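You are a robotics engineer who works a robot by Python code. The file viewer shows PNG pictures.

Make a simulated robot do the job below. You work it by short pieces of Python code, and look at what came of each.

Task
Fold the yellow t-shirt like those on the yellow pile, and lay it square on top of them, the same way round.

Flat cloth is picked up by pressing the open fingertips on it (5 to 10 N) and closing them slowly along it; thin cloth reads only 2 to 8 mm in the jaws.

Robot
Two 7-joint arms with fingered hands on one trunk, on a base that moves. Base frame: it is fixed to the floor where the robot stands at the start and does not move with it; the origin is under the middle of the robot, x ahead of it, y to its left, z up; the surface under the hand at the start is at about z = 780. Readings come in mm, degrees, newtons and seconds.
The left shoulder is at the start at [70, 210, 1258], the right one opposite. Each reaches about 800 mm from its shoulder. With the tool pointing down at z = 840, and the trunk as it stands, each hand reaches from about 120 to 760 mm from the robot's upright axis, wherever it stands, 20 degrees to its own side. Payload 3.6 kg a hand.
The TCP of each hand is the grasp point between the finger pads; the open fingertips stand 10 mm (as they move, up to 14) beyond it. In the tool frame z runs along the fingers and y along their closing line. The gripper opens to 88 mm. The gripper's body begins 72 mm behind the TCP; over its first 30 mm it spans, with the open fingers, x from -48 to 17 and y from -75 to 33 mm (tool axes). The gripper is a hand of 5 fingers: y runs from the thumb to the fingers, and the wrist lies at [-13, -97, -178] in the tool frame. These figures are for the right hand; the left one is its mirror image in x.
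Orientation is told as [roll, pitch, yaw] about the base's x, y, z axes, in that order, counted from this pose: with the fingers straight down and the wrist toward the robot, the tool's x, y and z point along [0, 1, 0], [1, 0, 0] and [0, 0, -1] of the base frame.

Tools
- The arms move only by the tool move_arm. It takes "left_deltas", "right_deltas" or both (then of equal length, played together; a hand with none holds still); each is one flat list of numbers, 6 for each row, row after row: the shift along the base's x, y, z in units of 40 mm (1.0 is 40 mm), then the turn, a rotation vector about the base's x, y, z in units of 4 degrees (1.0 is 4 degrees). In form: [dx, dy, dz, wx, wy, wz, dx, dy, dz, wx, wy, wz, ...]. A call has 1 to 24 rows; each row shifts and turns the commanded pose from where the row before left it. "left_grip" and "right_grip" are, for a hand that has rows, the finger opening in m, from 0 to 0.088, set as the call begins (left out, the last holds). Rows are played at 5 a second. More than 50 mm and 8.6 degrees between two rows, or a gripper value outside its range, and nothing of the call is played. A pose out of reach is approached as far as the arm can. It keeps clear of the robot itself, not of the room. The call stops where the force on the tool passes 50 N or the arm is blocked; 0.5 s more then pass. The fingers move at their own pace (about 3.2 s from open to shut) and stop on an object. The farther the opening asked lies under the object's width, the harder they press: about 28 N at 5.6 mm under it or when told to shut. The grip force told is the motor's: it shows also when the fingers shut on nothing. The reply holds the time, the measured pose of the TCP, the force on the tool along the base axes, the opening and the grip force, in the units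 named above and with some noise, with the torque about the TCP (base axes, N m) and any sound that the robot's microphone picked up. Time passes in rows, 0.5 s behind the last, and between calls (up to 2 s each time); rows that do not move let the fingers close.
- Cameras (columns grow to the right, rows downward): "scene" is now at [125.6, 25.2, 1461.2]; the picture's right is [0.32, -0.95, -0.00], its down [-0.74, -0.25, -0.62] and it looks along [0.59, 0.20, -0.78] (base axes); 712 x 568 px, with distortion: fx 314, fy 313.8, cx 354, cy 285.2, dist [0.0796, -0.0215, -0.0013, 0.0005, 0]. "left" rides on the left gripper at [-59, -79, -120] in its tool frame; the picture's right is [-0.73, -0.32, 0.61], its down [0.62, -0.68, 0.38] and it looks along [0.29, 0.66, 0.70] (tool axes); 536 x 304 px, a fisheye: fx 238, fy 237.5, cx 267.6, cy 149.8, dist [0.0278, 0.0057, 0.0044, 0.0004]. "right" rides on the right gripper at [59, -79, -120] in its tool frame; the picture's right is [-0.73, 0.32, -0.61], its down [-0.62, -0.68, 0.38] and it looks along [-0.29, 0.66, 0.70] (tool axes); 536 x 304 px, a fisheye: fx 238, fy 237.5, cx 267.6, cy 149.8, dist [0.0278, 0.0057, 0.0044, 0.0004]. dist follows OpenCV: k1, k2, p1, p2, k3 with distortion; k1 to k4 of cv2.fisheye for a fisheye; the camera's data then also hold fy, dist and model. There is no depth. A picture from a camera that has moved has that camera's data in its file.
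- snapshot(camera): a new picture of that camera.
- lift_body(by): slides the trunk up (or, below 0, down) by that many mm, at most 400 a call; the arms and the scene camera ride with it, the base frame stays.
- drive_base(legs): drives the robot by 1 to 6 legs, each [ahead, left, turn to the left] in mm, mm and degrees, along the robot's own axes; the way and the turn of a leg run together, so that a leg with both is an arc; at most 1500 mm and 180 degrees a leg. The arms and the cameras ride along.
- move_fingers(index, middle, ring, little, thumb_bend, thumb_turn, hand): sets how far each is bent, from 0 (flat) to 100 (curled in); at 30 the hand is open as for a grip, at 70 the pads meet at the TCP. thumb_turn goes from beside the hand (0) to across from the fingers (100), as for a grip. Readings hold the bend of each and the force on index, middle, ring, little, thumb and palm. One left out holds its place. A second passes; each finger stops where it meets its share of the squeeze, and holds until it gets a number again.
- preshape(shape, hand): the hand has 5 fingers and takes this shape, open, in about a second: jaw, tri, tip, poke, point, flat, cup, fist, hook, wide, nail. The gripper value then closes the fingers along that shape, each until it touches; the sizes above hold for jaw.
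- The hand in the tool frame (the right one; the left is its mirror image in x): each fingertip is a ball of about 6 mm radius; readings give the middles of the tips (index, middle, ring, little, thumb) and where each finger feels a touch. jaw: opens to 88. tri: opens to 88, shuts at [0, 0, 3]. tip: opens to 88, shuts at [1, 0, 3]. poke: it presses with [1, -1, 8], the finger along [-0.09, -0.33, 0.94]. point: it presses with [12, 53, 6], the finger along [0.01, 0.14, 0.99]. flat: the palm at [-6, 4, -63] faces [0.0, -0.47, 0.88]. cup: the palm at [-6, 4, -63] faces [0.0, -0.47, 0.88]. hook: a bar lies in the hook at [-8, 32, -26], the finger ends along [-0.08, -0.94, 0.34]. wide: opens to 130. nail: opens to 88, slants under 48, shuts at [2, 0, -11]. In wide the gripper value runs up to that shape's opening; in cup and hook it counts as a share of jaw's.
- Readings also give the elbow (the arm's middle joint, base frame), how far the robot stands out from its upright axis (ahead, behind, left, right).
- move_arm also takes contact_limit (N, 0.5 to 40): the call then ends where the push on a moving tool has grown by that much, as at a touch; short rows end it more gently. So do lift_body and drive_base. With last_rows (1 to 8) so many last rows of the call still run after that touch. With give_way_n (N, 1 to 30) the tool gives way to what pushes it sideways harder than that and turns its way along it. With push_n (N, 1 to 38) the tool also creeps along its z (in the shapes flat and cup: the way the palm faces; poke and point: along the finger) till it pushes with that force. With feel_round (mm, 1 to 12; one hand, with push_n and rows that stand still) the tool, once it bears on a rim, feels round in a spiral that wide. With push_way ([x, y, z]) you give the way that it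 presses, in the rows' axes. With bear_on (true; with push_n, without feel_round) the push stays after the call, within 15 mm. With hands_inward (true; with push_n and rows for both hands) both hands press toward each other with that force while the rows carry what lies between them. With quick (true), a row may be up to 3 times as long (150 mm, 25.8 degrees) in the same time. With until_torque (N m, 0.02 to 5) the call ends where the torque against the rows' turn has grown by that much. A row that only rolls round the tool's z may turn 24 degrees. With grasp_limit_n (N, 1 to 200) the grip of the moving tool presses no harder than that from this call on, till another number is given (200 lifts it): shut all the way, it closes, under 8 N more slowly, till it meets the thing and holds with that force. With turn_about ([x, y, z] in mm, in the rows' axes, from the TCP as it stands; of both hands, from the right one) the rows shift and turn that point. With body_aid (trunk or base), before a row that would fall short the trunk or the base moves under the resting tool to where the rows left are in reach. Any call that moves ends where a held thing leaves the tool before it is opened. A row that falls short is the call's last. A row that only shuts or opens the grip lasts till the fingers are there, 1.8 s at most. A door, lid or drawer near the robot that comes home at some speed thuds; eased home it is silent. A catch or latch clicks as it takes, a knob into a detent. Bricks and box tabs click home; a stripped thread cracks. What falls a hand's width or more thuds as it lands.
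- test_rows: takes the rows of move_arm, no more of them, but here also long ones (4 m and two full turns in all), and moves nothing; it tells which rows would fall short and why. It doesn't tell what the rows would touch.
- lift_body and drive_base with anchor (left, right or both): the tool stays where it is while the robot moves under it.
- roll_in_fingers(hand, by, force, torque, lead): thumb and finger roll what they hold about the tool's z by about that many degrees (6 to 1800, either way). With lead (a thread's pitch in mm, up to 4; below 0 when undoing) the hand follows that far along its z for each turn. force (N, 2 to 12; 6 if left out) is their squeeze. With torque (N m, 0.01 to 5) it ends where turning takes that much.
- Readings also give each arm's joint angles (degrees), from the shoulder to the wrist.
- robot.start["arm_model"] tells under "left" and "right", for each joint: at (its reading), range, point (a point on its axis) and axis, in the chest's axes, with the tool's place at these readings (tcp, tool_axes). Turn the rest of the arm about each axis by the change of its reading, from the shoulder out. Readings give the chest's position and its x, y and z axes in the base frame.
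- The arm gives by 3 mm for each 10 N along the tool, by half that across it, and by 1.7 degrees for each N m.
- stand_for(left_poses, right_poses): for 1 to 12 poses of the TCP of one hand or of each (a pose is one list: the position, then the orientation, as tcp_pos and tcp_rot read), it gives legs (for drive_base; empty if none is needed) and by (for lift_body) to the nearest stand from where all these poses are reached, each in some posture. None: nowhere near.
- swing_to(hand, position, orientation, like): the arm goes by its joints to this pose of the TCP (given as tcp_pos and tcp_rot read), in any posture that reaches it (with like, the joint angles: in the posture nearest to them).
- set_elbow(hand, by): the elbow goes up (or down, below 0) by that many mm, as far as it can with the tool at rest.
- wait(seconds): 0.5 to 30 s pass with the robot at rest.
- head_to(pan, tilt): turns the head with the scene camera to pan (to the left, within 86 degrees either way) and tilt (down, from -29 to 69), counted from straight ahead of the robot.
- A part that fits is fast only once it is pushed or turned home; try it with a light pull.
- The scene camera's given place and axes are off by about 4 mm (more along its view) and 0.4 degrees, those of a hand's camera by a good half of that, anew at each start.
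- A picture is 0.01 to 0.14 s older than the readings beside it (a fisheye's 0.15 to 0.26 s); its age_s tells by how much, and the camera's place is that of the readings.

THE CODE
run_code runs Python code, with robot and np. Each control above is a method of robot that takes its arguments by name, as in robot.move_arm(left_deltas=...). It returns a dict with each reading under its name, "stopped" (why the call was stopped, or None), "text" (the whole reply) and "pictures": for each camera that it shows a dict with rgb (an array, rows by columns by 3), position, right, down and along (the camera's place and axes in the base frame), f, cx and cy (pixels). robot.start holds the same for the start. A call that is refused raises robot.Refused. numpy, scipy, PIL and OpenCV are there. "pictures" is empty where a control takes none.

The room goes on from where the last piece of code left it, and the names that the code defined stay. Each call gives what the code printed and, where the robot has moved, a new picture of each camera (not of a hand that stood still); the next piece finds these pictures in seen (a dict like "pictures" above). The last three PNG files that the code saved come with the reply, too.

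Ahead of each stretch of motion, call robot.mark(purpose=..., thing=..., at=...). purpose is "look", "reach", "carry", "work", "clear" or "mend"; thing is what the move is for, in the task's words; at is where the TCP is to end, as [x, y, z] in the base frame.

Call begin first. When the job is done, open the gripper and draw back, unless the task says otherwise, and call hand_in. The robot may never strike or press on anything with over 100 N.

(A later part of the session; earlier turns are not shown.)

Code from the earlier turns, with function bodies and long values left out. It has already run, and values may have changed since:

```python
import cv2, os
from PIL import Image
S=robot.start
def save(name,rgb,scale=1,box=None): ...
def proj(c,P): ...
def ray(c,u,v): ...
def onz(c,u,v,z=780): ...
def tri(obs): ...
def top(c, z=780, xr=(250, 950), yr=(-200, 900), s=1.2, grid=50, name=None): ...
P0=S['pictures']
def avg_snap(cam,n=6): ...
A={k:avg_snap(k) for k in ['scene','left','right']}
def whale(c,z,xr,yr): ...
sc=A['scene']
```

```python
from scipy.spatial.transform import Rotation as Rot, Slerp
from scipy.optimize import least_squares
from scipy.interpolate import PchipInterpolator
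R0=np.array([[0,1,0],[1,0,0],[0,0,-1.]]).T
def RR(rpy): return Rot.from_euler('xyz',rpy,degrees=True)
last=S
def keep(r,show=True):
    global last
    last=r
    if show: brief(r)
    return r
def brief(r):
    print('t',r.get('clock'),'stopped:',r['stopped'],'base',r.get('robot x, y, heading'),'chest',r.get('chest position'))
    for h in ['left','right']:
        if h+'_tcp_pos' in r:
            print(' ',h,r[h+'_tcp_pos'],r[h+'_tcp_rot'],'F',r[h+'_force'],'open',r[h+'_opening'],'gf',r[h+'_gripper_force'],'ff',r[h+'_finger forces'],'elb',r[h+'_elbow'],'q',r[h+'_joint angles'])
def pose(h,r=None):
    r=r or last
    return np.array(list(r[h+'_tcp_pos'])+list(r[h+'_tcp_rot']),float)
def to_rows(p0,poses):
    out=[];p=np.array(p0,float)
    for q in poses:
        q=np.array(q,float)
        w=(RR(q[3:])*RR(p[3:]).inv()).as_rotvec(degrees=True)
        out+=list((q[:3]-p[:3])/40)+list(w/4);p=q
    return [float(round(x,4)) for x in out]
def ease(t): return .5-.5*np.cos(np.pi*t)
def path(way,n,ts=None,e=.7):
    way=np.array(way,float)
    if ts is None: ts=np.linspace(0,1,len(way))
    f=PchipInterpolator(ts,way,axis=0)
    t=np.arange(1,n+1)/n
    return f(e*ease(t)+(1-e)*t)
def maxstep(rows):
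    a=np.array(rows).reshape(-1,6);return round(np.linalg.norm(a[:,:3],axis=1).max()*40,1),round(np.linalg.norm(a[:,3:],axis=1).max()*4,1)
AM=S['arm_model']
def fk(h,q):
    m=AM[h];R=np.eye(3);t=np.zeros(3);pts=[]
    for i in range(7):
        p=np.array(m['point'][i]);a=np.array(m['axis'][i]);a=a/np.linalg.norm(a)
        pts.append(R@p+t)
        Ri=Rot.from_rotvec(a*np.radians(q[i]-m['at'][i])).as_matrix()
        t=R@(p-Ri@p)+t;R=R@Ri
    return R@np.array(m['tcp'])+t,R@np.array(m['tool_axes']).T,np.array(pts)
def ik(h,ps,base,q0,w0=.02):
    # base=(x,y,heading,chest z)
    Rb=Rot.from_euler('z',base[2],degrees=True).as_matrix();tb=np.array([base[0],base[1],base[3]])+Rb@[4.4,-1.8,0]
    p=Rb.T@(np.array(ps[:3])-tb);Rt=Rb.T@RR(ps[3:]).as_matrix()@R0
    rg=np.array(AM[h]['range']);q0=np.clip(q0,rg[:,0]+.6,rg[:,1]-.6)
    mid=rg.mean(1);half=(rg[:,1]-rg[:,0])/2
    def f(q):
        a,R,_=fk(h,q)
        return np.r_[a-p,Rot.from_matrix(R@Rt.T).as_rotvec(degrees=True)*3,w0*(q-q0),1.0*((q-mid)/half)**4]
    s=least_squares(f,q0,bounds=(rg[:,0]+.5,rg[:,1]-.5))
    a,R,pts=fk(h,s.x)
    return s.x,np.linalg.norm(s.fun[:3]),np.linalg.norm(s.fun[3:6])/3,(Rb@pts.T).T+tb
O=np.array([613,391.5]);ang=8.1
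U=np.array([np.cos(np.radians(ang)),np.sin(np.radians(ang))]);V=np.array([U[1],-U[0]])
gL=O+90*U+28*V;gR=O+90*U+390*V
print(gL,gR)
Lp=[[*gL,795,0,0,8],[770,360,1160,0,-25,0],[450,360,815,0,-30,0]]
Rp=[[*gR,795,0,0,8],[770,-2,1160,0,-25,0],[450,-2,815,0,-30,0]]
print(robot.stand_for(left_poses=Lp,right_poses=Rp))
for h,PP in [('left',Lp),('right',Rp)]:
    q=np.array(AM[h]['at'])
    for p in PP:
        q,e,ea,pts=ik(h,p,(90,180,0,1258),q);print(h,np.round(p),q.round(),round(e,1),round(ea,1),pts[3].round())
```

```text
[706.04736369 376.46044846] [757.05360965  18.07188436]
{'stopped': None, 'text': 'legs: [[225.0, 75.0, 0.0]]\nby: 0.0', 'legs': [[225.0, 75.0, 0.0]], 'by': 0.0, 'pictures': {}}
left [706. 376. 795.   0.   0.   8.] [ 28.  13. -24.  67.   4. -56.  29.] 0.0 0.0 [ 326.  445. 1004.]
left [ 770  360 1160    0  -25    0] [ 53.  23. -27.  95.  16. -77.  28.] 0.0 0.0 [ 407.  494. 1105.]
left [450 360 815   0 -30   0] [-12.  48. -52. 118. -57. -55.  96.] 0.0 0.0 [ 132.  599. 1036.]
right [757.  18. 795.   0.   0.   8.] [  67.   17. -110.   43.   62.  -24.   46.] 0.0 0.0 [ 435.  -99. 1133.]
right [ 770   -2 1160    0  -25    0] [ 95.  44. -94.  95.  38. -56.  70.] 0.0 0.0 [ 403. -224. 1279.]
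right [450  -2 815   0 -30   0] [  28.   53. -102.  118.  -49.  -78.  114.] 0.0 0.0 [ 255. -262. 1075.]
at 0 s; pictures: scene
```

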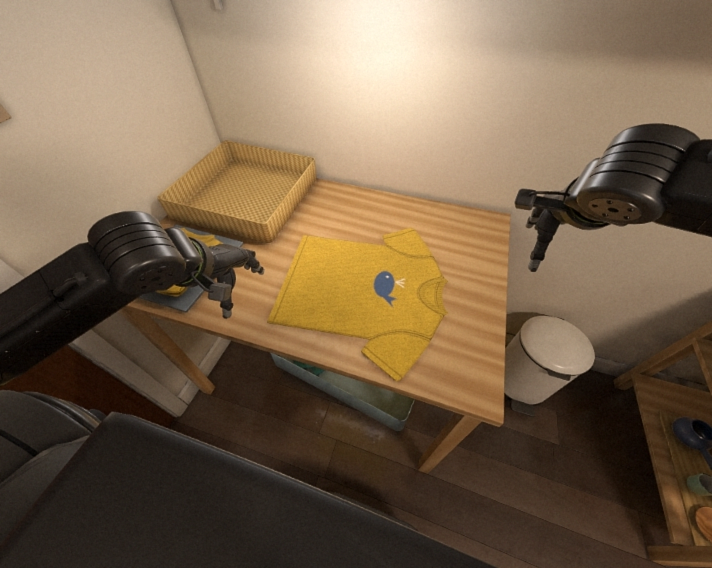

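```python
def shifted(PP,d): return [list(np.array(p,float)-[d[0],d[1],0,0,0,0]) for p in PP]
Lp=[[*gL,830,0,0,8],[*gL,790,0,0,8],[715,372,950,0,-10,5],[780,360,1150,0,-28,0],[620,360,980,0,-28,0],[460,360,815,0,-28,0]]
Rp=[[*gR,830,0,0,8],[*gR,790,0,0,8],[755,12,950,0,-10,5],[780,-2,1150,0,-28,0],[620,-2,980,0,-28,0],[460,-2,815,0,-28,0]]
for d in [(110,170),(140,170),(90,170)]:
    r=robot.test_rows(left_deltas=to_rows(pose('left'),shifted(Lp,d)),right_deltas=to_rows(pose('right'),shifted(Rp,d)))
    print(d,r['text'])
```

```text
(110, 170) every row is in reach
left fingertips at the last pose, as now bent (base frame): [[393.0, 185.0, 837.0], [394.0, 199.0, 837.0], [393.0, 213.0, 839.0], [384.0, 226.0, 852.0], [305.0, 189.0, 791.0]]
right fingertips at the last pose, as now bent (base frame): [[393.0, -168.0, 837.0], [394.0, -182.0, 836.0], [393.0, -196.0, 839.0], [384.0, -209.0, 852.0], [305.0, -173.0, 791.0]]
(140, 170) every row is in reach
left fingertips at the last pose, as now bent (base frame): [[363.0, 185.0, 837.0], [364.0, 199.0, 837.0], [363.0, 213.0, 839.0], [354.0, 226.0, 852.0], [275.0, 189.0, 791.0]]
right fingertips at the last pose, as now bent (base frame): [[363.0, -168.0, 837.0], [364.0, -182.0, 836.0], [363.0, -196.0, 839.0], [354.0, -209.0, 852.0], [275.0, -173.0, 791.0]]
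(90, 170) every row is in reach
left fingertips at the last pose, as now bent (base frame): [[413.0, 185.0, 837.0], [414.0, 199.0, 837.0], [413.0, 213.0, 839.0], [404.0, 226.0, 852.0], [325.0, 189.0, 791.0]]
right fingertips at the last pose, as now bent (base frame): [[413.0, -168.0, 837.0], [414.0, -182.0, 836.0], [413.0, -196.0, 839.0], [404.0, -209.0, 852.0], [325.0, -173.0, 791.0]]
at 0 s; pictures: scene
```

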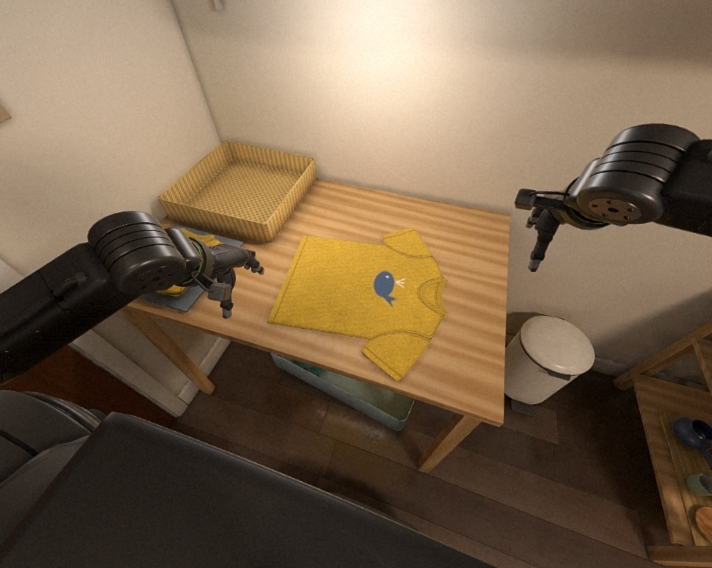

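```python
robot.mark(purpose='reach',thing='yellow t-shirt',at=[706,376,795])
r=keep(robot.drive_base(legs=[[110,168,0]]))
print(r['text'])
```

```text
t 2.5 stopped: None base [109.0, 168.5, 0.2] chest [111.5, 168.8, 1257.6]
  left [482.3, 482.9, 1032.7] [-0.1, 0.2, 0.2] F [-0.3, -0.4, 0.8] open 87.7 gf 0.1 ff [0.1, 0.0, 0.0, 0.0, 0.1, 0.0] elb [155.0, 654.0, 1121.0] q [-20.6, 61.9, 21.0, 144.0, 49.1, -80.9, 38.5]
  right [672.3, 45.9, 1105.4] [-0.1, 0.1, 0.1] F [-0.5, -0.4, 0.5] open 87.7 gf 0.2 ff [0.0, 0.0, 0.1, 0.0, 0.0, 0.0] elb [424.0, -216.0, 1327.0] q [107.8, 39.7, -107.5, 107.3, 65.2, -67.3, 75.0]
clock: 2.5
left_tcp_pos: [482.3, 482.9, 1032.7]
left_tcp_rot: [-0.1, 0.2, 0.2]
left_force: [-0.3, -0.4, 0.8]
left_torque: [0.07, 0.01, 0.03]
left_opening: 87.7
left_gripper_force: 0.1
left_shape: jaw
left_bend: [30.0, 30.0, 30.0, 30.0, 30.0, 97.0]
left_finger forces: [0.1, 0.0, 0.0, 0.0, 0.1, 0.0]
left_fingertips: [[-4.7, 49.4, 2.2], [8.9, 50.1, 2.4], [23.2, 49.5, 0.4], [35.9, 48.0, -15.6], [0.1, -50.8, 1.5]]
left_joint angles: [-20.6, 61.9, 21.0, 144.0, 49.1, -80.9, 38.5]
left_elbow: [155.0, 654.0, 1121.0]
right_tcp_pos: [672.3, 45.9, 1105.4]
right_tcp_rot: [-0.1, 0.1, 0.1]
right_force: [-0.5, -0.4, 0.5]
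right_torque: [0.05, -0.04, 0.02]
right_opening: 87.7
right_gripper_force: 0.2
right_shape: jaw
right_bend: [30.0, 30.0, 30.0, 30.0, 30.0, 97.0]
right_finger forces: [0.0, 0.0, 0.1, 0.0, 0.0, 0.0]
right_fingertips: [[4.9, 48.2, 2.7], [-9.9, 49.5, 3.0], [-22.1, 50.0, -0.5], [-35.4, 47.9, -16.0], [-0.6, -50.5, 1.2]]
right_joint angles: [107.8, 39.7, -107.5, 107.3, 65.2, -67.3, 75.0]
right_elbow: [424.0, -216.0, 1327.0]
trunk travel left (down, up): [-793.0, 147.0]
robot x, y, heading: [109.0, 168.5, 0.2]
stands out: [630.0, 270.0, 560.0, 450.0]
chest position: [111.5, 168.8, 1257.6]
chest axes: [[1.0, 0.0032, -0.0021], [-0.0032, 1.0, -0.0006], [0.0021, 0.0006, 1.0]]
head pan, tilt: [18.6, 51.5]
at 2 s; pictures: scene, right, left
```

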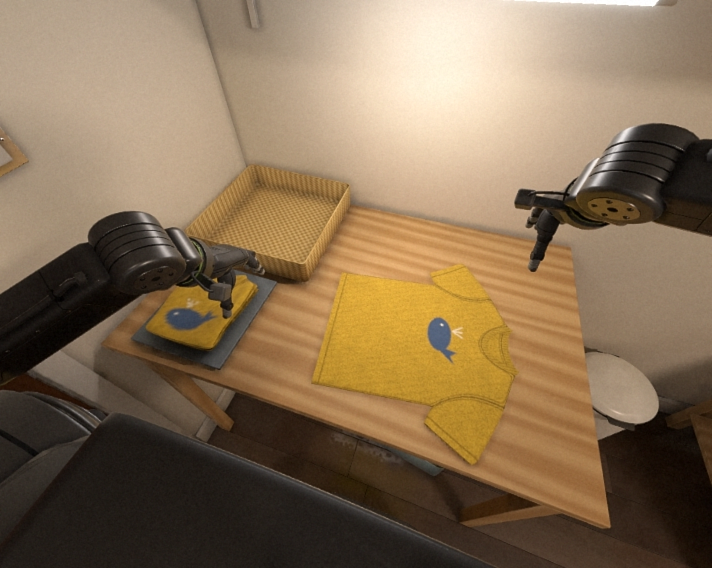

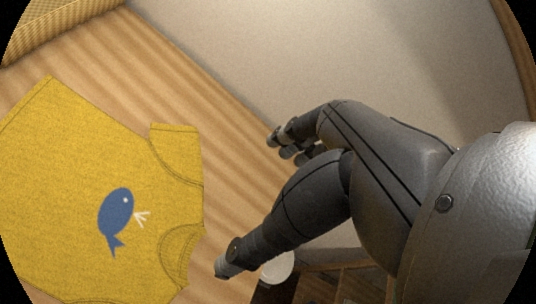

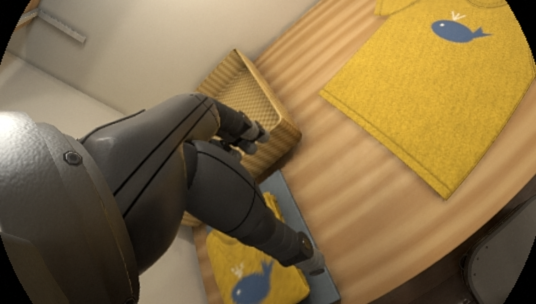

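```python
B={k:avg_snap(k,8) for k in ['scene','left','right']}
for z in [780,784,788,792]:
    print(z,[whale(B[k],z,(580,750),(50,190)).tolist() for k in B])
for z in [800,810,815,820,825,830]:
    print(z,whale(B['scene'],z,(450,560),(620,830)),whale(B['left'],z,(450,560),(620,830)))
a=top(B['scene'],820,(380,720),(520,880),2.2);b=top(B['left'],820,(380,720),(520,880),2.2)
Image.fromarray(np.hstack([a,b])).save('a.png')
save('b.png',B['scene']['rgb'],7,(115,255,295,385))
top(B['scene'],786,(380,950),(-100,460),2,name='c.png');
```

```text
780 [[665.8, 119.7, 4048.8, 67.0, 103.5], [672.5, 109.3, 4252.0, 70.0, 106.0], [662.0, 125.2, 4359.2, 71.0, 109.5]]
784 [[663.3, 120.1, 3999.2, 66.0, 103.0], [669.6, 112.7, 4157.5, 69.0, 105.0], [661.3, 125.0, 4283.5, 70.0, 109.0]]
788 [[660.8, 120.5, 3956.8, 66.0, 102.5], [666.8, 116.1, 4070.2, 68.0, 103.5], [660.7, 124.8, 4203.8, 69.5, 108.0]]
792 [[658.2, 121.0, 3904.8, 65.5, 102.0], [663.9, 119.4, 3980.5, 67.5, 102.5], [660.1, 124.7, 4129.5, 68.5, 107.0]]
800 [ 501.4  717.3 4231.8  106.    60.5] [ 495.9  718.1 4634.2  116.    66. ]
810 [ 497.4  709.4 4103.   104.5   59.5] [ 493.3  709.8 4375.2  113.    64. ]
815 [ 495.4  705.5 4040.   103.5   59.5] [ 492.   705.7 4250.5  111.    62.5]
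820 [ 493.4  701.5 3979.2  102.5   59. ] [ 490.7  701.5 4122.5  109.5   62. ]
825 [ 491.3  697.5 3917.   102.    58.5] [ 489.4  697.4 4004.5  108.    61. ]
830 [ 489.3  693.6 3857.5  101.5   58. ] [ 488.1  693.2 3883.5  106.    60.5]
at 2 s; pictures: a.png, b.png, c.png
```

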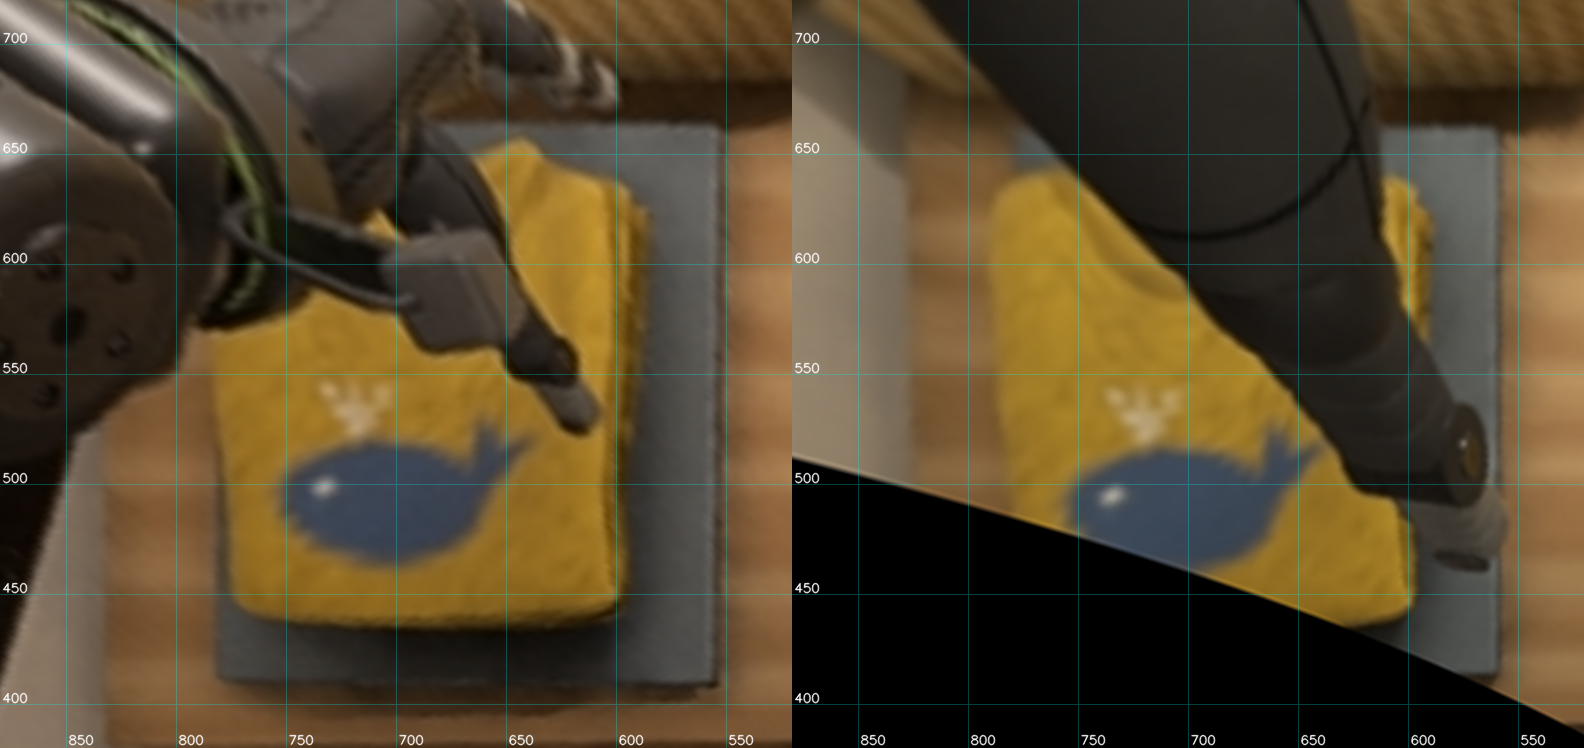

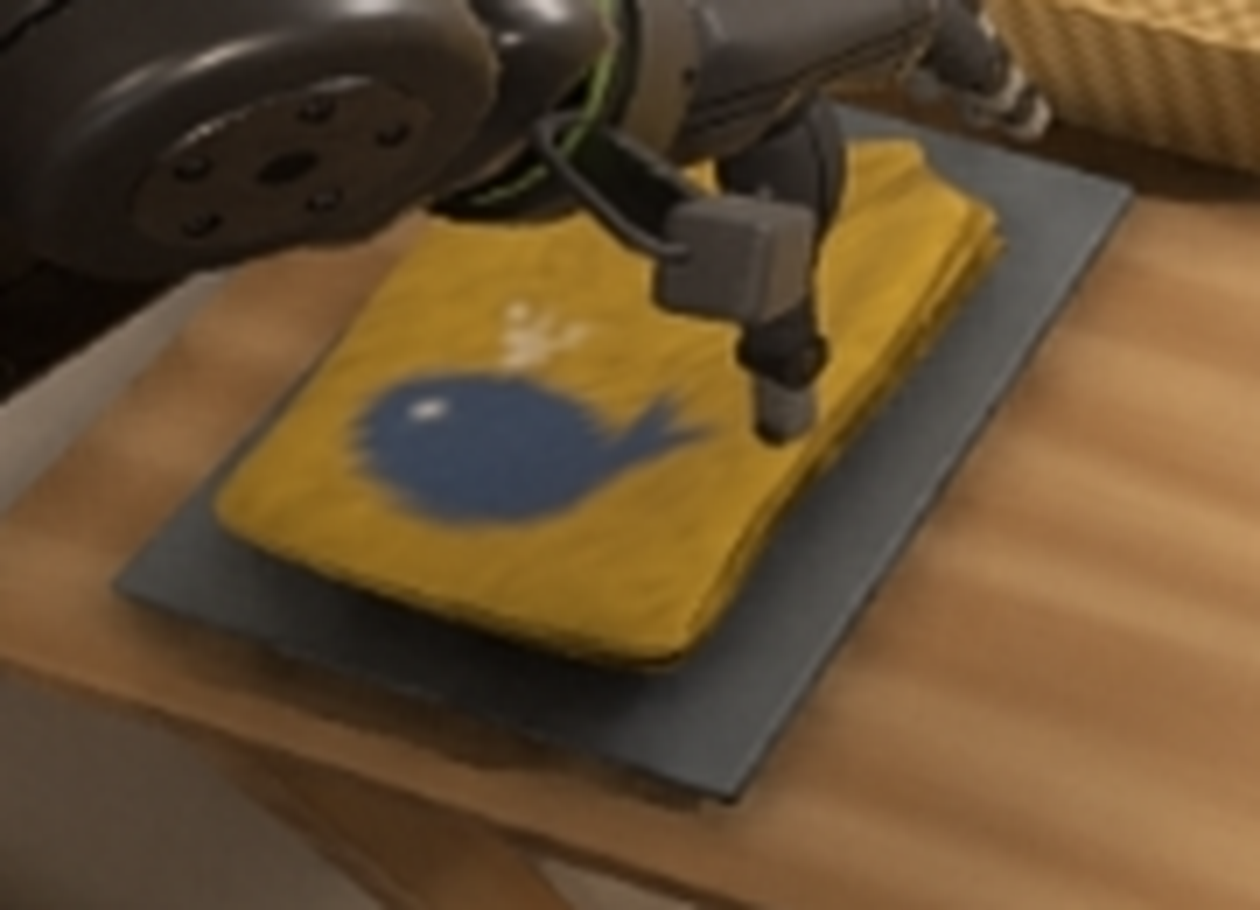

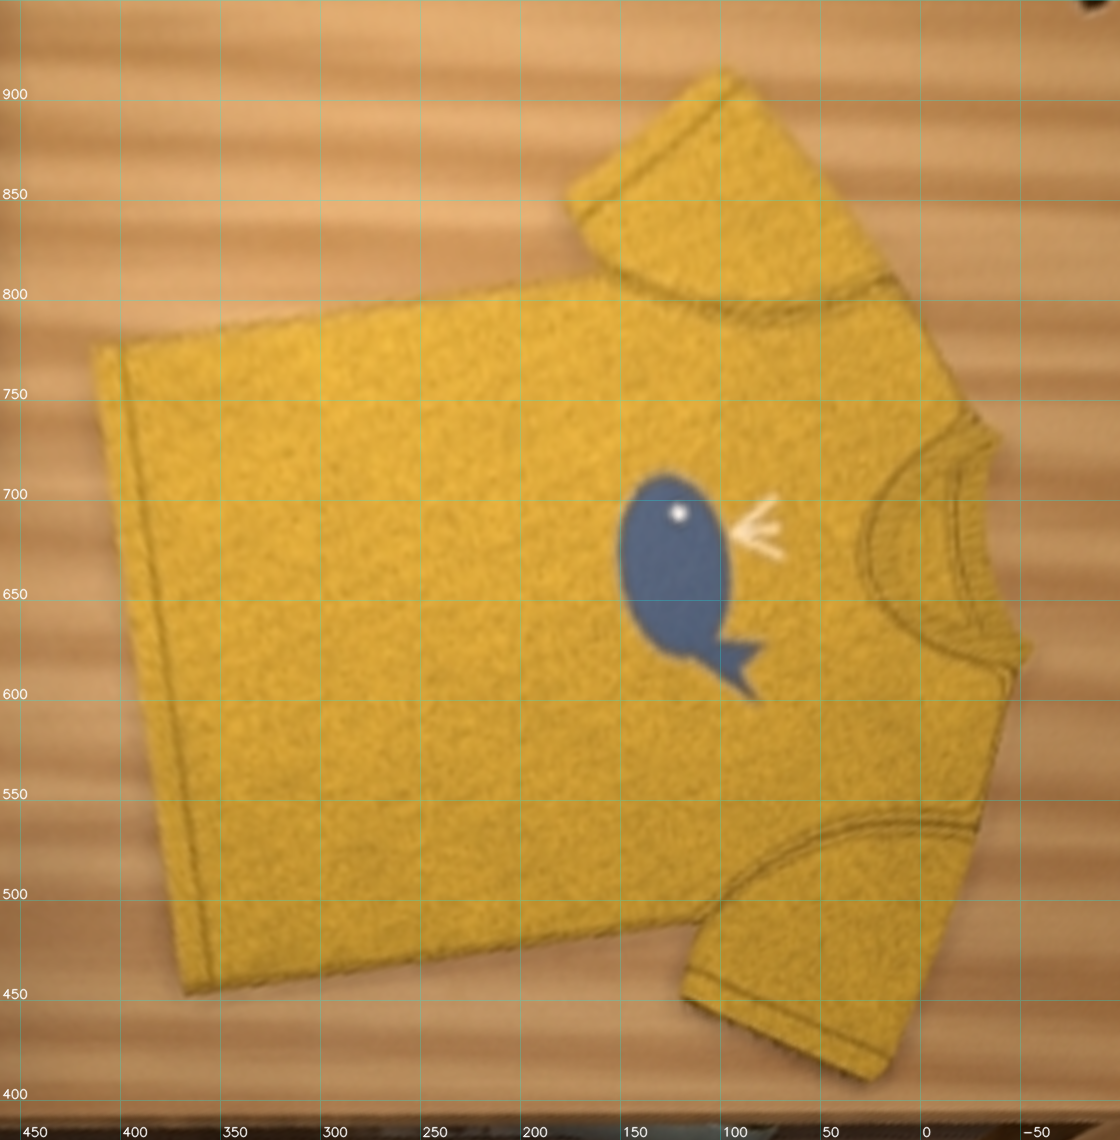

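```python
def go(L=None,R=None,show=True,**kw):
    a={}
    if L is not None: a['left_deltas']=to_rows(kw.pop('L0',pose('left')),L)
    if R is not None: a['right_deltas']=to_rows(kw.pop('R0',pose('right')),R)
    return keep(robot.move_arm(**a,**kw),show)
O=np.array([614.,392.])
gL=O+91*U+27*V;gR=O+91*U+388*V
L=path([pose('left'),[665,395,885,0,0,6],[*gL,812,0,0,8]],11,ts=[0,.7,1])
R=path([pose('right'),[748,22,890,0,0,6],[*gR,812,0,0,8]],11,ts=[0,.7,1])
print(maxstep(to_rows(pose('left'),L)),maxstep(to_rows(pose('right'),R)))
robot.mark(purpose='reach',thing='yellow t-shirt',at=[*gL,795])
r=go(L,R,left_grip=.05,right_grip=.05)
print(r['left_fingertips'],r['right_fingertips'])
```

```text
(np.float64(43.6), np.float64(1.0)) (np.float64(39.8), np.float64(1.0))
t 6.0 stopped: None base [109.0, 168.5, 0.2] chest [113.0, 168.3, 1257.5]
  left [707.6, 377.6, 812.6] [-0.1, -0.1, 7.9] F [-1.0, -0.5, 0.3] open 51.1 gf 0.1 ff [0.0, 0.0, 0.1, 0.0, 0.0, 0.1] elb [352.0, 513.0, 1041.0] q [35.0, 29.9, -49.6, 77.2, 17.2, -57.3, 49.6]
  right [757.9, 20.5, 812.2] [0.0, -0.1, 7.9] F [0.1, 0.3, 0.9] open 51.1 gf 0.0 ff [0.0, 0.0, 0.1, 0.0, 0.0, 0.0] elb [457.0, -134.0, 1159.0] q [72.7, 22.4, -115.2, 58.4, 50.4, -28.1, 64.0]
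[[-5.2, 31.7, 3.9], [8.3, 31.3, 3.7], [22.7, 30.8, 0.7], [35.1, 32.6, -9.9], [0.1, -31.4, 3.4]] [[4.6, 31.2, 4.0], [-9.0, 30.6, 2.9], [-23.6, 31.4, -0.7], [-36.3, 33.0, -9.8], [-0.6, -31.1, 2.5]]
at 6 s; pictures: scene, right, left
```

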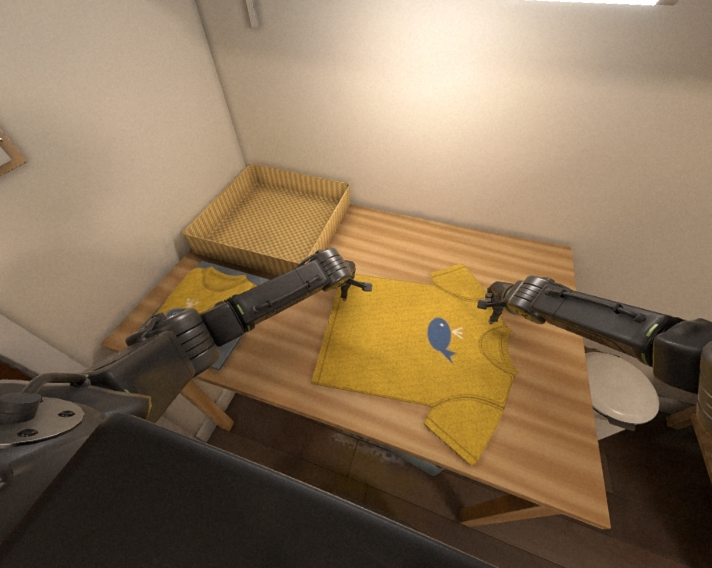

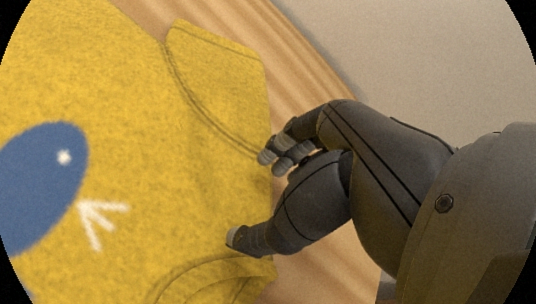

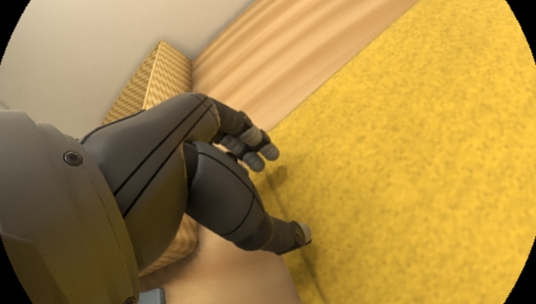

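```python
C={k:avg_snap(k,6) for k in ['scene','left','right']}
def tips(h,r=None):
    r=r or last;p=pose(h,r);Rm=RR(p[3:]).as_matrix()@R0
    return np.array(r[h+'_fingertips'])@Rm.T+p[:3]
def mark_top(im,pts,xr,yr,s,col=(255,0,0)):
    for p in pts: cv2.circle(im,(int((yr[1]-p[1])*s),int((xr[1]-p[0])*s)),int(3*s),col,1,cv2.LINE_AA)
    return im
ims=[]
for h,xr,yr in [('left',(620,820),(270,450)),('right',(670,870),(-70,110))]:
    ims.append(mark_top(top(C[h],785,xr,yr,4),tips(h),xr,yr,4))
Image.fromarray(np.hstack(ims)).save('a.png')
top(C['scene'],820,(380,720),(520,880),2.5,name='b.png');
```

```text
at 6 s; pictures: a.png, b.png
```

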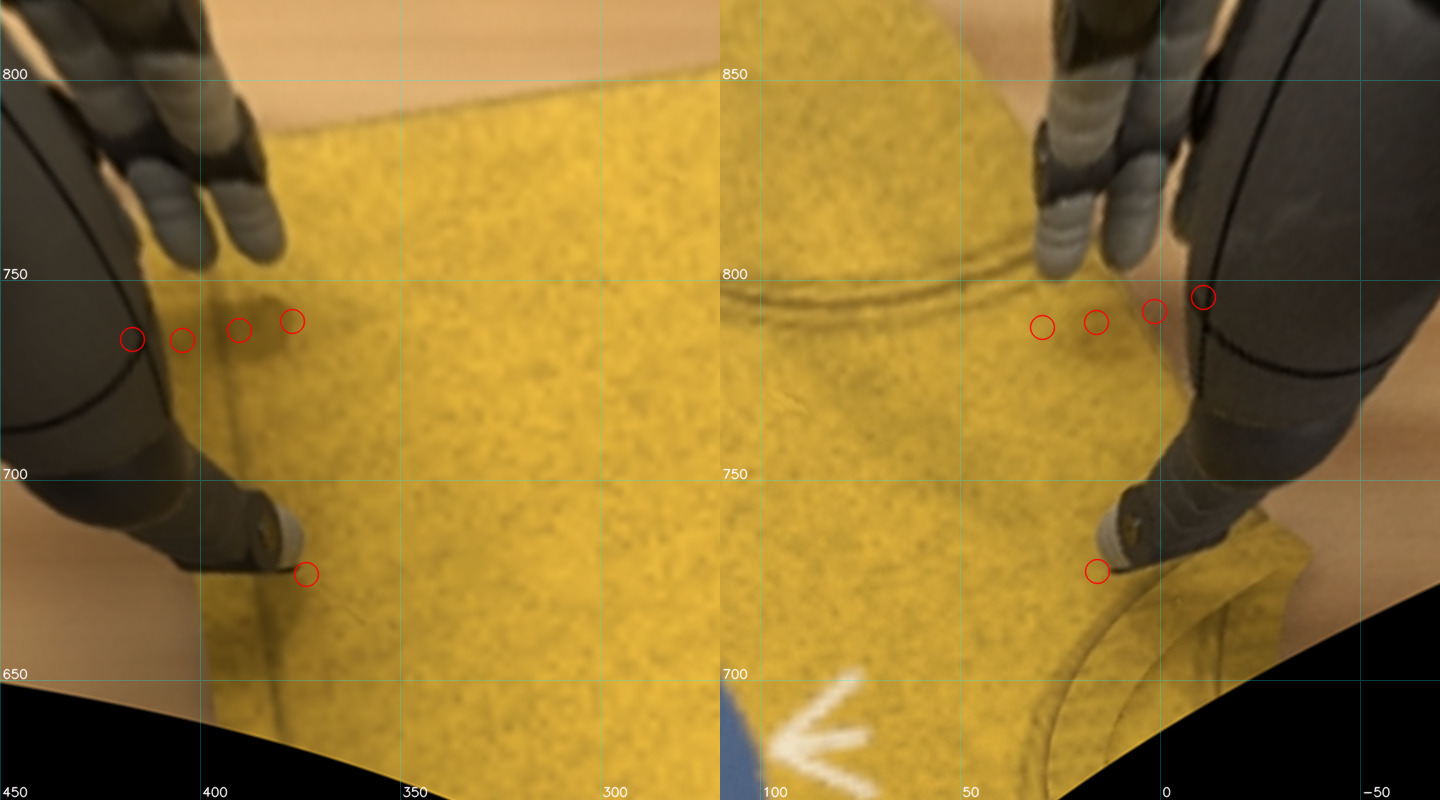

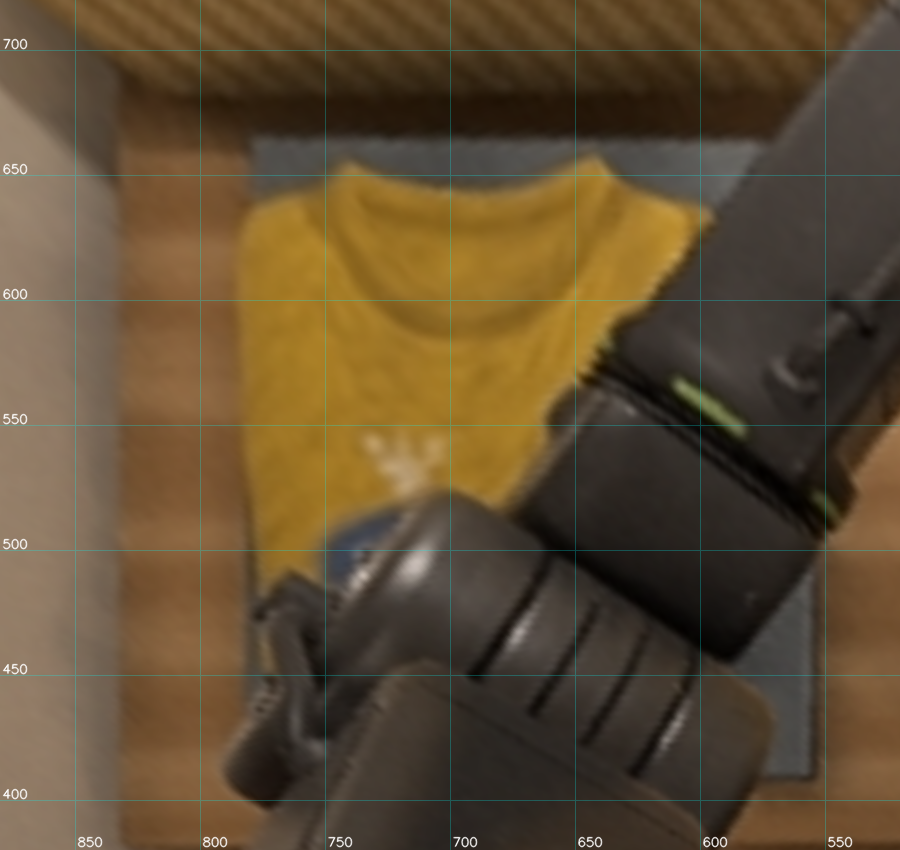

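```python
robot.mark(purpose='reach',thing='yellow t-shirt',at=[*gL,792])
def rows(*rs): return [float(x) for r in rs for x in r]
Z=[0]*6
r=keep(robot.move_arm(left_deltas=rows([0,0,-.12,0,0,0],[0,0,-.08,0,0,0],*[Z]*6),right_deltas=rows([0,.04,-.12,0,0,0],[0,.03,-.08,0,0,0],*[Z]*6),push_n=7))
print(r['text'][:400]);print(tips('left').round(1),tips('right').round(1))
```

```text
t 8.2 stopped: None base [109.0, 168.5, 0.2] chest [110.6, 168.4, 1257.6]
  left [707.4, 377.7, 790.9] [-0.1, -0.3, 7.9] F [0.5, 1.1, 6.5] open 49.6 gf 0.1 ff [0.0, 0.1, 0.0, 0.0, 0.1, 0.1] elb [352.0, 503.0, 1036.0] q [34.3, 27.9, -49.9, 72.3, 15.7, -53.3, 49.6]
  right [757.8, 22.8, 791.1] [0.0, -0.3, 7.9] F [-0.7, -0.1, 7.0] open 50.3 gf 0.1 ff [0.0, 0.0, 0.0, 0.0, 0.0, 0.0] elb [455.0, -118.0, 1142.0] q [69.4, 19.4, -114.8, 52.0, 51.4, -25.4, 62.1]
clock: 8.2
left_tcp_pos: [707.4, 377.7, 790.9]
left_tcp_rot: [-0.1, -0.3, 7.9]
left_force: [0.5, 1.1, 6.5]
left_mean force: [0.47, 0.52, 3.63]
left_torque: [0.06, 0.07, 0.02]
left_opening: 49.6
left_gripper_force: 0.1
left_shape: jaw
left_bend: [48.0, 47.0, 47.0, 47.0, 47.0, 100.0]
left_finger forces: [0.0, 0.1, 0.0, 0.0, 0.1, 0.1]
left_fingertips: [[-5.0, 31.1, 2.8], [8.3, 31.3, 3.7], [22.7, 30.8
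[[738.9 377.  788.3]
 [737.3 390.2 787.3]
 [734.8 404.4 790.3]
 [734.8 417.  800.9]
 [675.5 373.8 788.2]] [[787.9  32.  788.2]
 [789.   18.2 788.5]
 [792.1   3.7 792. ]
 [795.4  -8.6 801.1]
 [726.8  18.5 787.1]]
at 8 s; pictures: scene, right, left
```

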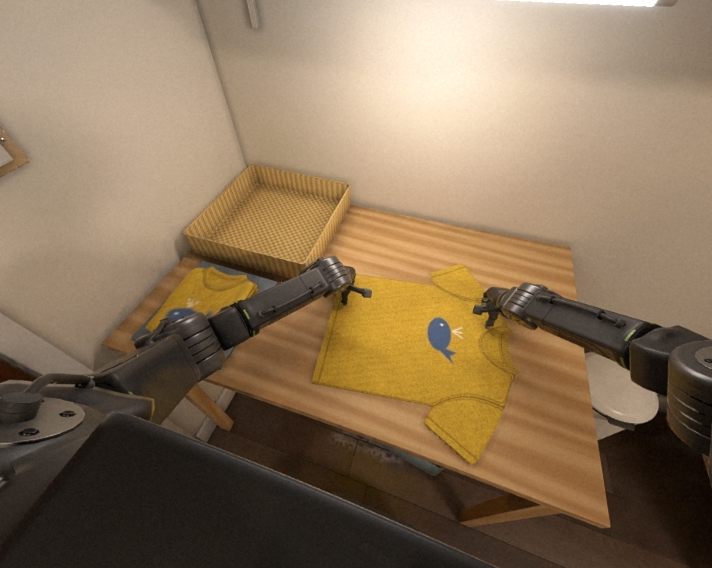

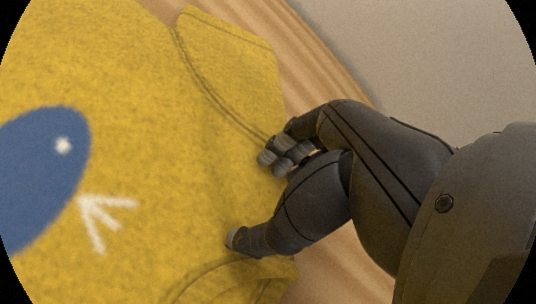

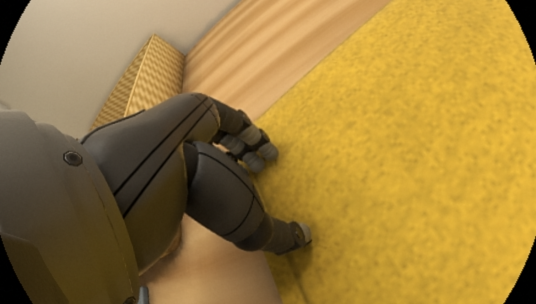

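```python
robot.mark(purpose='work',thing='yellow t-shirt',at=[*gL,791])
r=keep(robot.move_arm(left_deltas=rows(*[Z]*10),right_deltas=rows(*[Z]*10),push_n=7,left_grip=0,right_grip=0))
print(tips('left').round(1),tips('right').round(1))
```

```text
t 13.1 stopped: None base [109.0, 168.5, 0.2] chest [110.4, 168.3, 1257.5]
  left [707.2, 377.5, 791.9] [-0.1, -0.3, 7.9] F [0.6, -0.5, 6.1] open 0.0 gf 28.1 ff [0.0, 0.0, 0.0, 0.1, 0.0, 0.0] elb [352.0, 503.0, 1036.0] q [34.3, 28.0, -49.8, 72.5, 15.8, -53.5, 49.5]
  right [757.3, 23.2, 791.8] [0.0, -0.1, 7.9] F [-1.6, 0.0, 7.1] open 0.0 gf 27.7 ff [0.1, 0.0, 0.0, 0.1, 0.0, 0.1] elb [455.0, -119.0, 1142.0] q [69.5, 19.5, -114.7, 52.3, 51.6, -25.6, 61.9]
[[711.3 372.6 788.3]
 [708.  386.6 787.7]
 [702.8 400.3 791.2]
 [702.4 413.5 801.4]
 [697.3 375.7 788.8]] [[ 7.593e+02  2.930e+01  7.876e+02]
 [ 7.618e+02  1.370e+01  7.882e+02]
 [ 7.606e+02 -4.000e-01  7.911e+02]
 [ 7.620e+02 -1.270e+01  8.030e+02]
 [ 7.459e+02  2.150e+01  7.876e+02]]
at 13 s; pictures: scene, right, left
```

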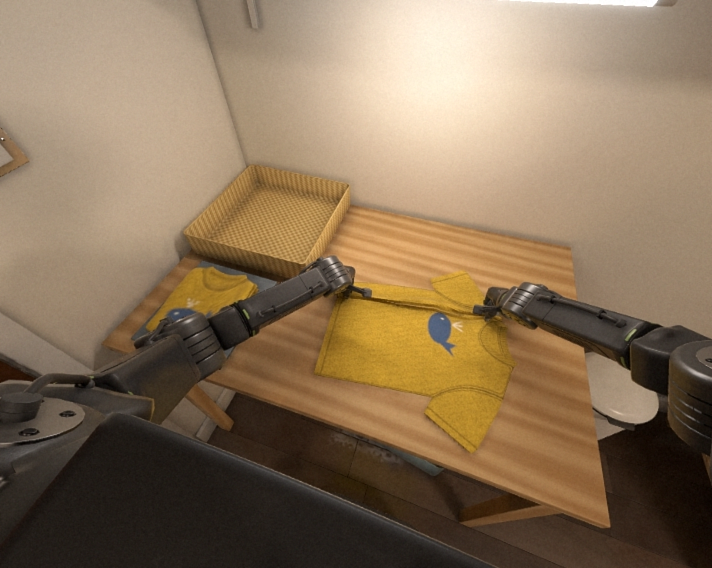

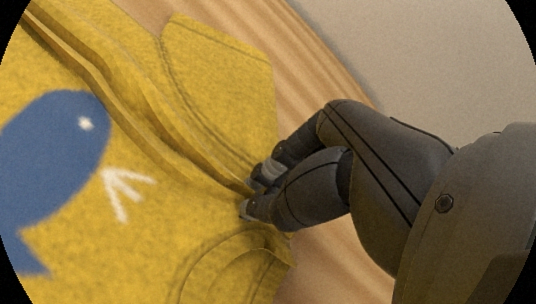

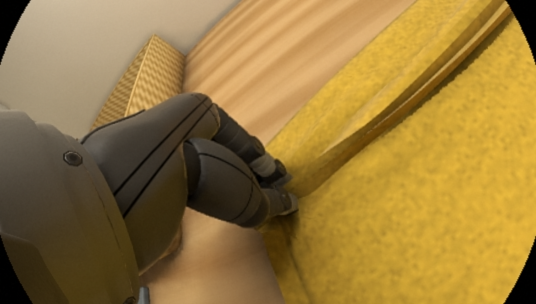

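```python
robot.mark(purpose='work',thing='yellow t-shirt',at=[730,372,940])
L=path([pose('left'),[712,376,850,0,-3,7],[730,372,940,0,-10,4]],8,ts=[0,.45,1])
R=path([pose('right'),[756,20,850,0,-3,7],[755,15,940,0,-10,4]],8,ts=[0,.45,1])
r=go(L,R)
```

```text
t 15.4 stopped: None base [109.0, 168.5, 0.2] chest [113.1, 168.2, 1257.5]
  left [730.1, 372.2, 936.8] [0.3, -9.5, 4.2] F [0.6, 0.0, -0.8] open 0.0 gf 28.0 ff [0.0, 0.2, 0.1, 0.0, 0.0, 0.0] elb [360.0, 538.0, 1067.0] q [39.3, 35.0, -45.3, 93.6, 17.7, -65.9, 47.1]
  right [754.8, 14.9, 937.1] [0.0, -9.9, 4.1] F [-0.1, 0.6, -0.6] open 0.0 gf 28.1 ff [0.1, 0.0, 0.0, 0.0, 0.1, 0.0] elb [440.0, -201.0, 1213.0] q [82.2, 36.3, -108.1, 86.4, 33.3, -44.4, 79.1]
at 15 s; pictures: scene, right, left
```

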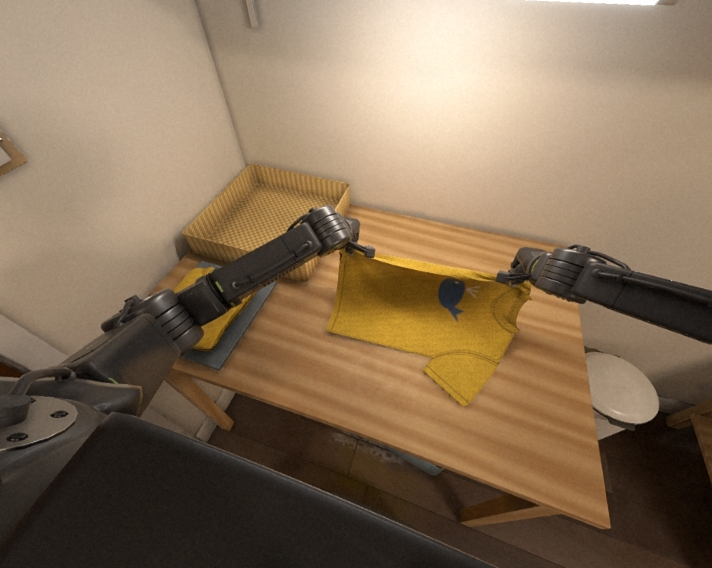

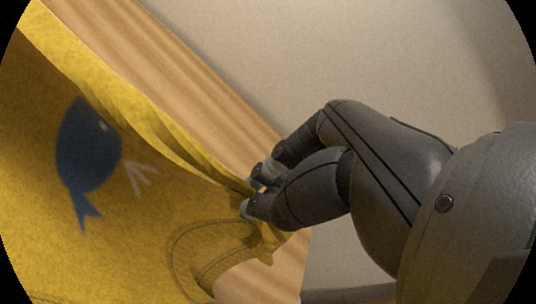

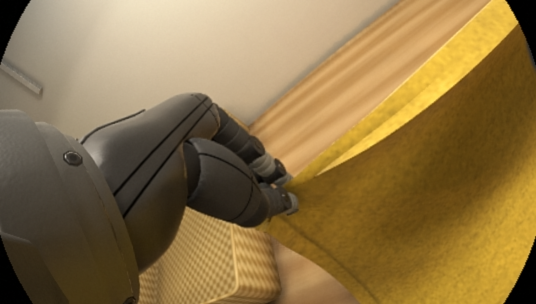

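```python
th=np.radians(-15);n=np.array([np.cos(th),np.sin(th)]);m=np.array([-n[1],n[0]])
fR=np.array([455.,0]);fL=fR+358*m
def pair(c,z,yaw,pitch,half=179):
    a=np.radians(yaw);mm=np.array([-np.sin(a),np.cos(a)])
    return [*(c+half*mm),z,0,pitch,yaw],[*(c-half*mm),z,0,pitch,yaw]
c0=(pose('left')[:2]+pose('right')[:2])/2;cF=(fL+fR)/2
W=path([[*c0,938,4,-10],[*(cF+300*n),1130,-15,-25]],11)
LR=[pair(w[:2],w[2],w[3],w[4]) for w in W];L=[a for a,b in LR];R=[b for a,b in LR]
print(np.round(L[-1]),np.round(R[-1]))
t=robot.test_rows(left_deltas=to_rows(pose('left'),L),right_deltas=to_rows(pose('right'),R));print(t['text'][:200])
if t['text'].startswith('every'):
    robot.mark(purpose='work',thing='yellow t-shirt',at=L[-1][:3])
    r=go(L,R)
```

```text
[ 837.  268. 1130.    0.  -25.  -15.] [ 745.  -78. 1130.    0.  -25.  -15.]
every row is in reach
left fingertips at the last pose, as now bent (base frame): [[840.0, 262.0, 1128.0], [843.0, 277.0, 1128.0], [843.0, 290.0, 1129.0], [843.0, 304.0, 1140.0], [830.0, 270.0, 1123.0
t 19.3 stopped: None base [109.0, 168.5, 0.2] chest [113.4, 167.4, 1257.6]
  left [837.1, 268.0, 1130.5] [-0.3, -25.3, -15.0] F [0.7, -1.1, -0.3] open 0.0 gf 27.2 ff [0.0, 0.0, 0.1, 0.0, 0.0, 0.0] elb [450.0, 474.0, 1147.0] q [63.9, 21.8, -45.6, 77.5, 31.3, -56.3, 25.7]
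  right [745.0, -78.3, 1130.2] [-0.2, -25.1, -14.7] F [1.2, 0.6, -0.5] open 0.0 gf 27.6 ff [0.0, 0.0, 0.0, 0.0, 0.0, 0.0] elb [388.0, -267.0, 1281.0] q [97.9, 52.5, -101.1, 107.6, 30.6, -69.1, 85.6]
at 19 s; pictures: scene, right, left
```

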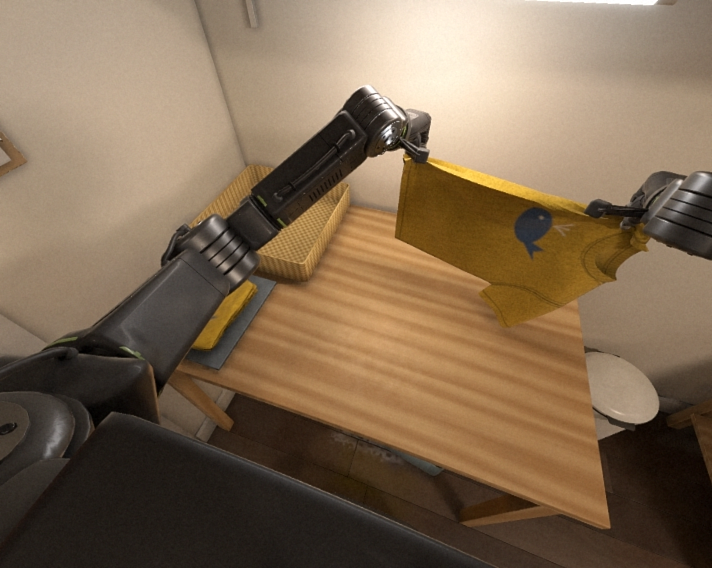

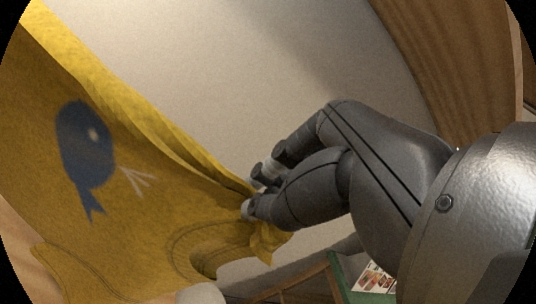

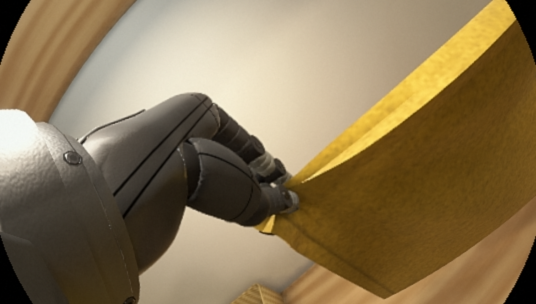

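```python
D={k:avg_snap(k,3) for k in ['scene','left','right']}
save('a.png',D['scene']['rgb'],4,(380,130,680,350))
# view in the hanging plane
def plane(c,o,e1,e2,r1,r2,s=2):
    a=r1[0]+(np.arange(int((r1[1]-r1[0])*s))+.5)/s;b=r2[1]-(np.arange(int((r2[1]-r2[0])*s))+.5)/s
    Bq,Aq=np.meshgrid(b,a,indexing='ij')
    uv=proj(c,np.array(o)+Aq[...,None]*np.array(e1)+Bq[...,None]*np.array(e2)).astype(np.float32)
    im=np.ascontiguousarray(cv2.remap(c['rgb'],uv[...,0],uv[...,1],cv2.INTER_CUBIC))
    for v in range(int(np.ceil(r2[0]/50))*50,r2[1],50):
        cv2.line(im,(0,int((r2[1]-v)*s)),(25,int((r2[1]-v)*s)),(0,255,255));cv2.putText(im,str(v),(26,int((r2[1]-v)*s)),0,.4,(255,255,255))
    for v in range(int(np.ceil(r1[0]/50))*50,r1[1],50):
        cv2.line(im,(int((v-r1[0])*s),0),(int((v-r1[0])*s),20),(0,255,255));cv2.putText(im,str(v),(int((v-r1[0])*s),32),0,.4,(255,255,255))
    return im
pl=pose('left')
Image.fromarray(plane(D['scene'],[pl[0],pl[1],0],[-m[0],-m[1],0],[0,0,1],(-80,480),(740,1180))).save('b.png')
```

```text
at 20 s; pictures: a.png, b.png
```

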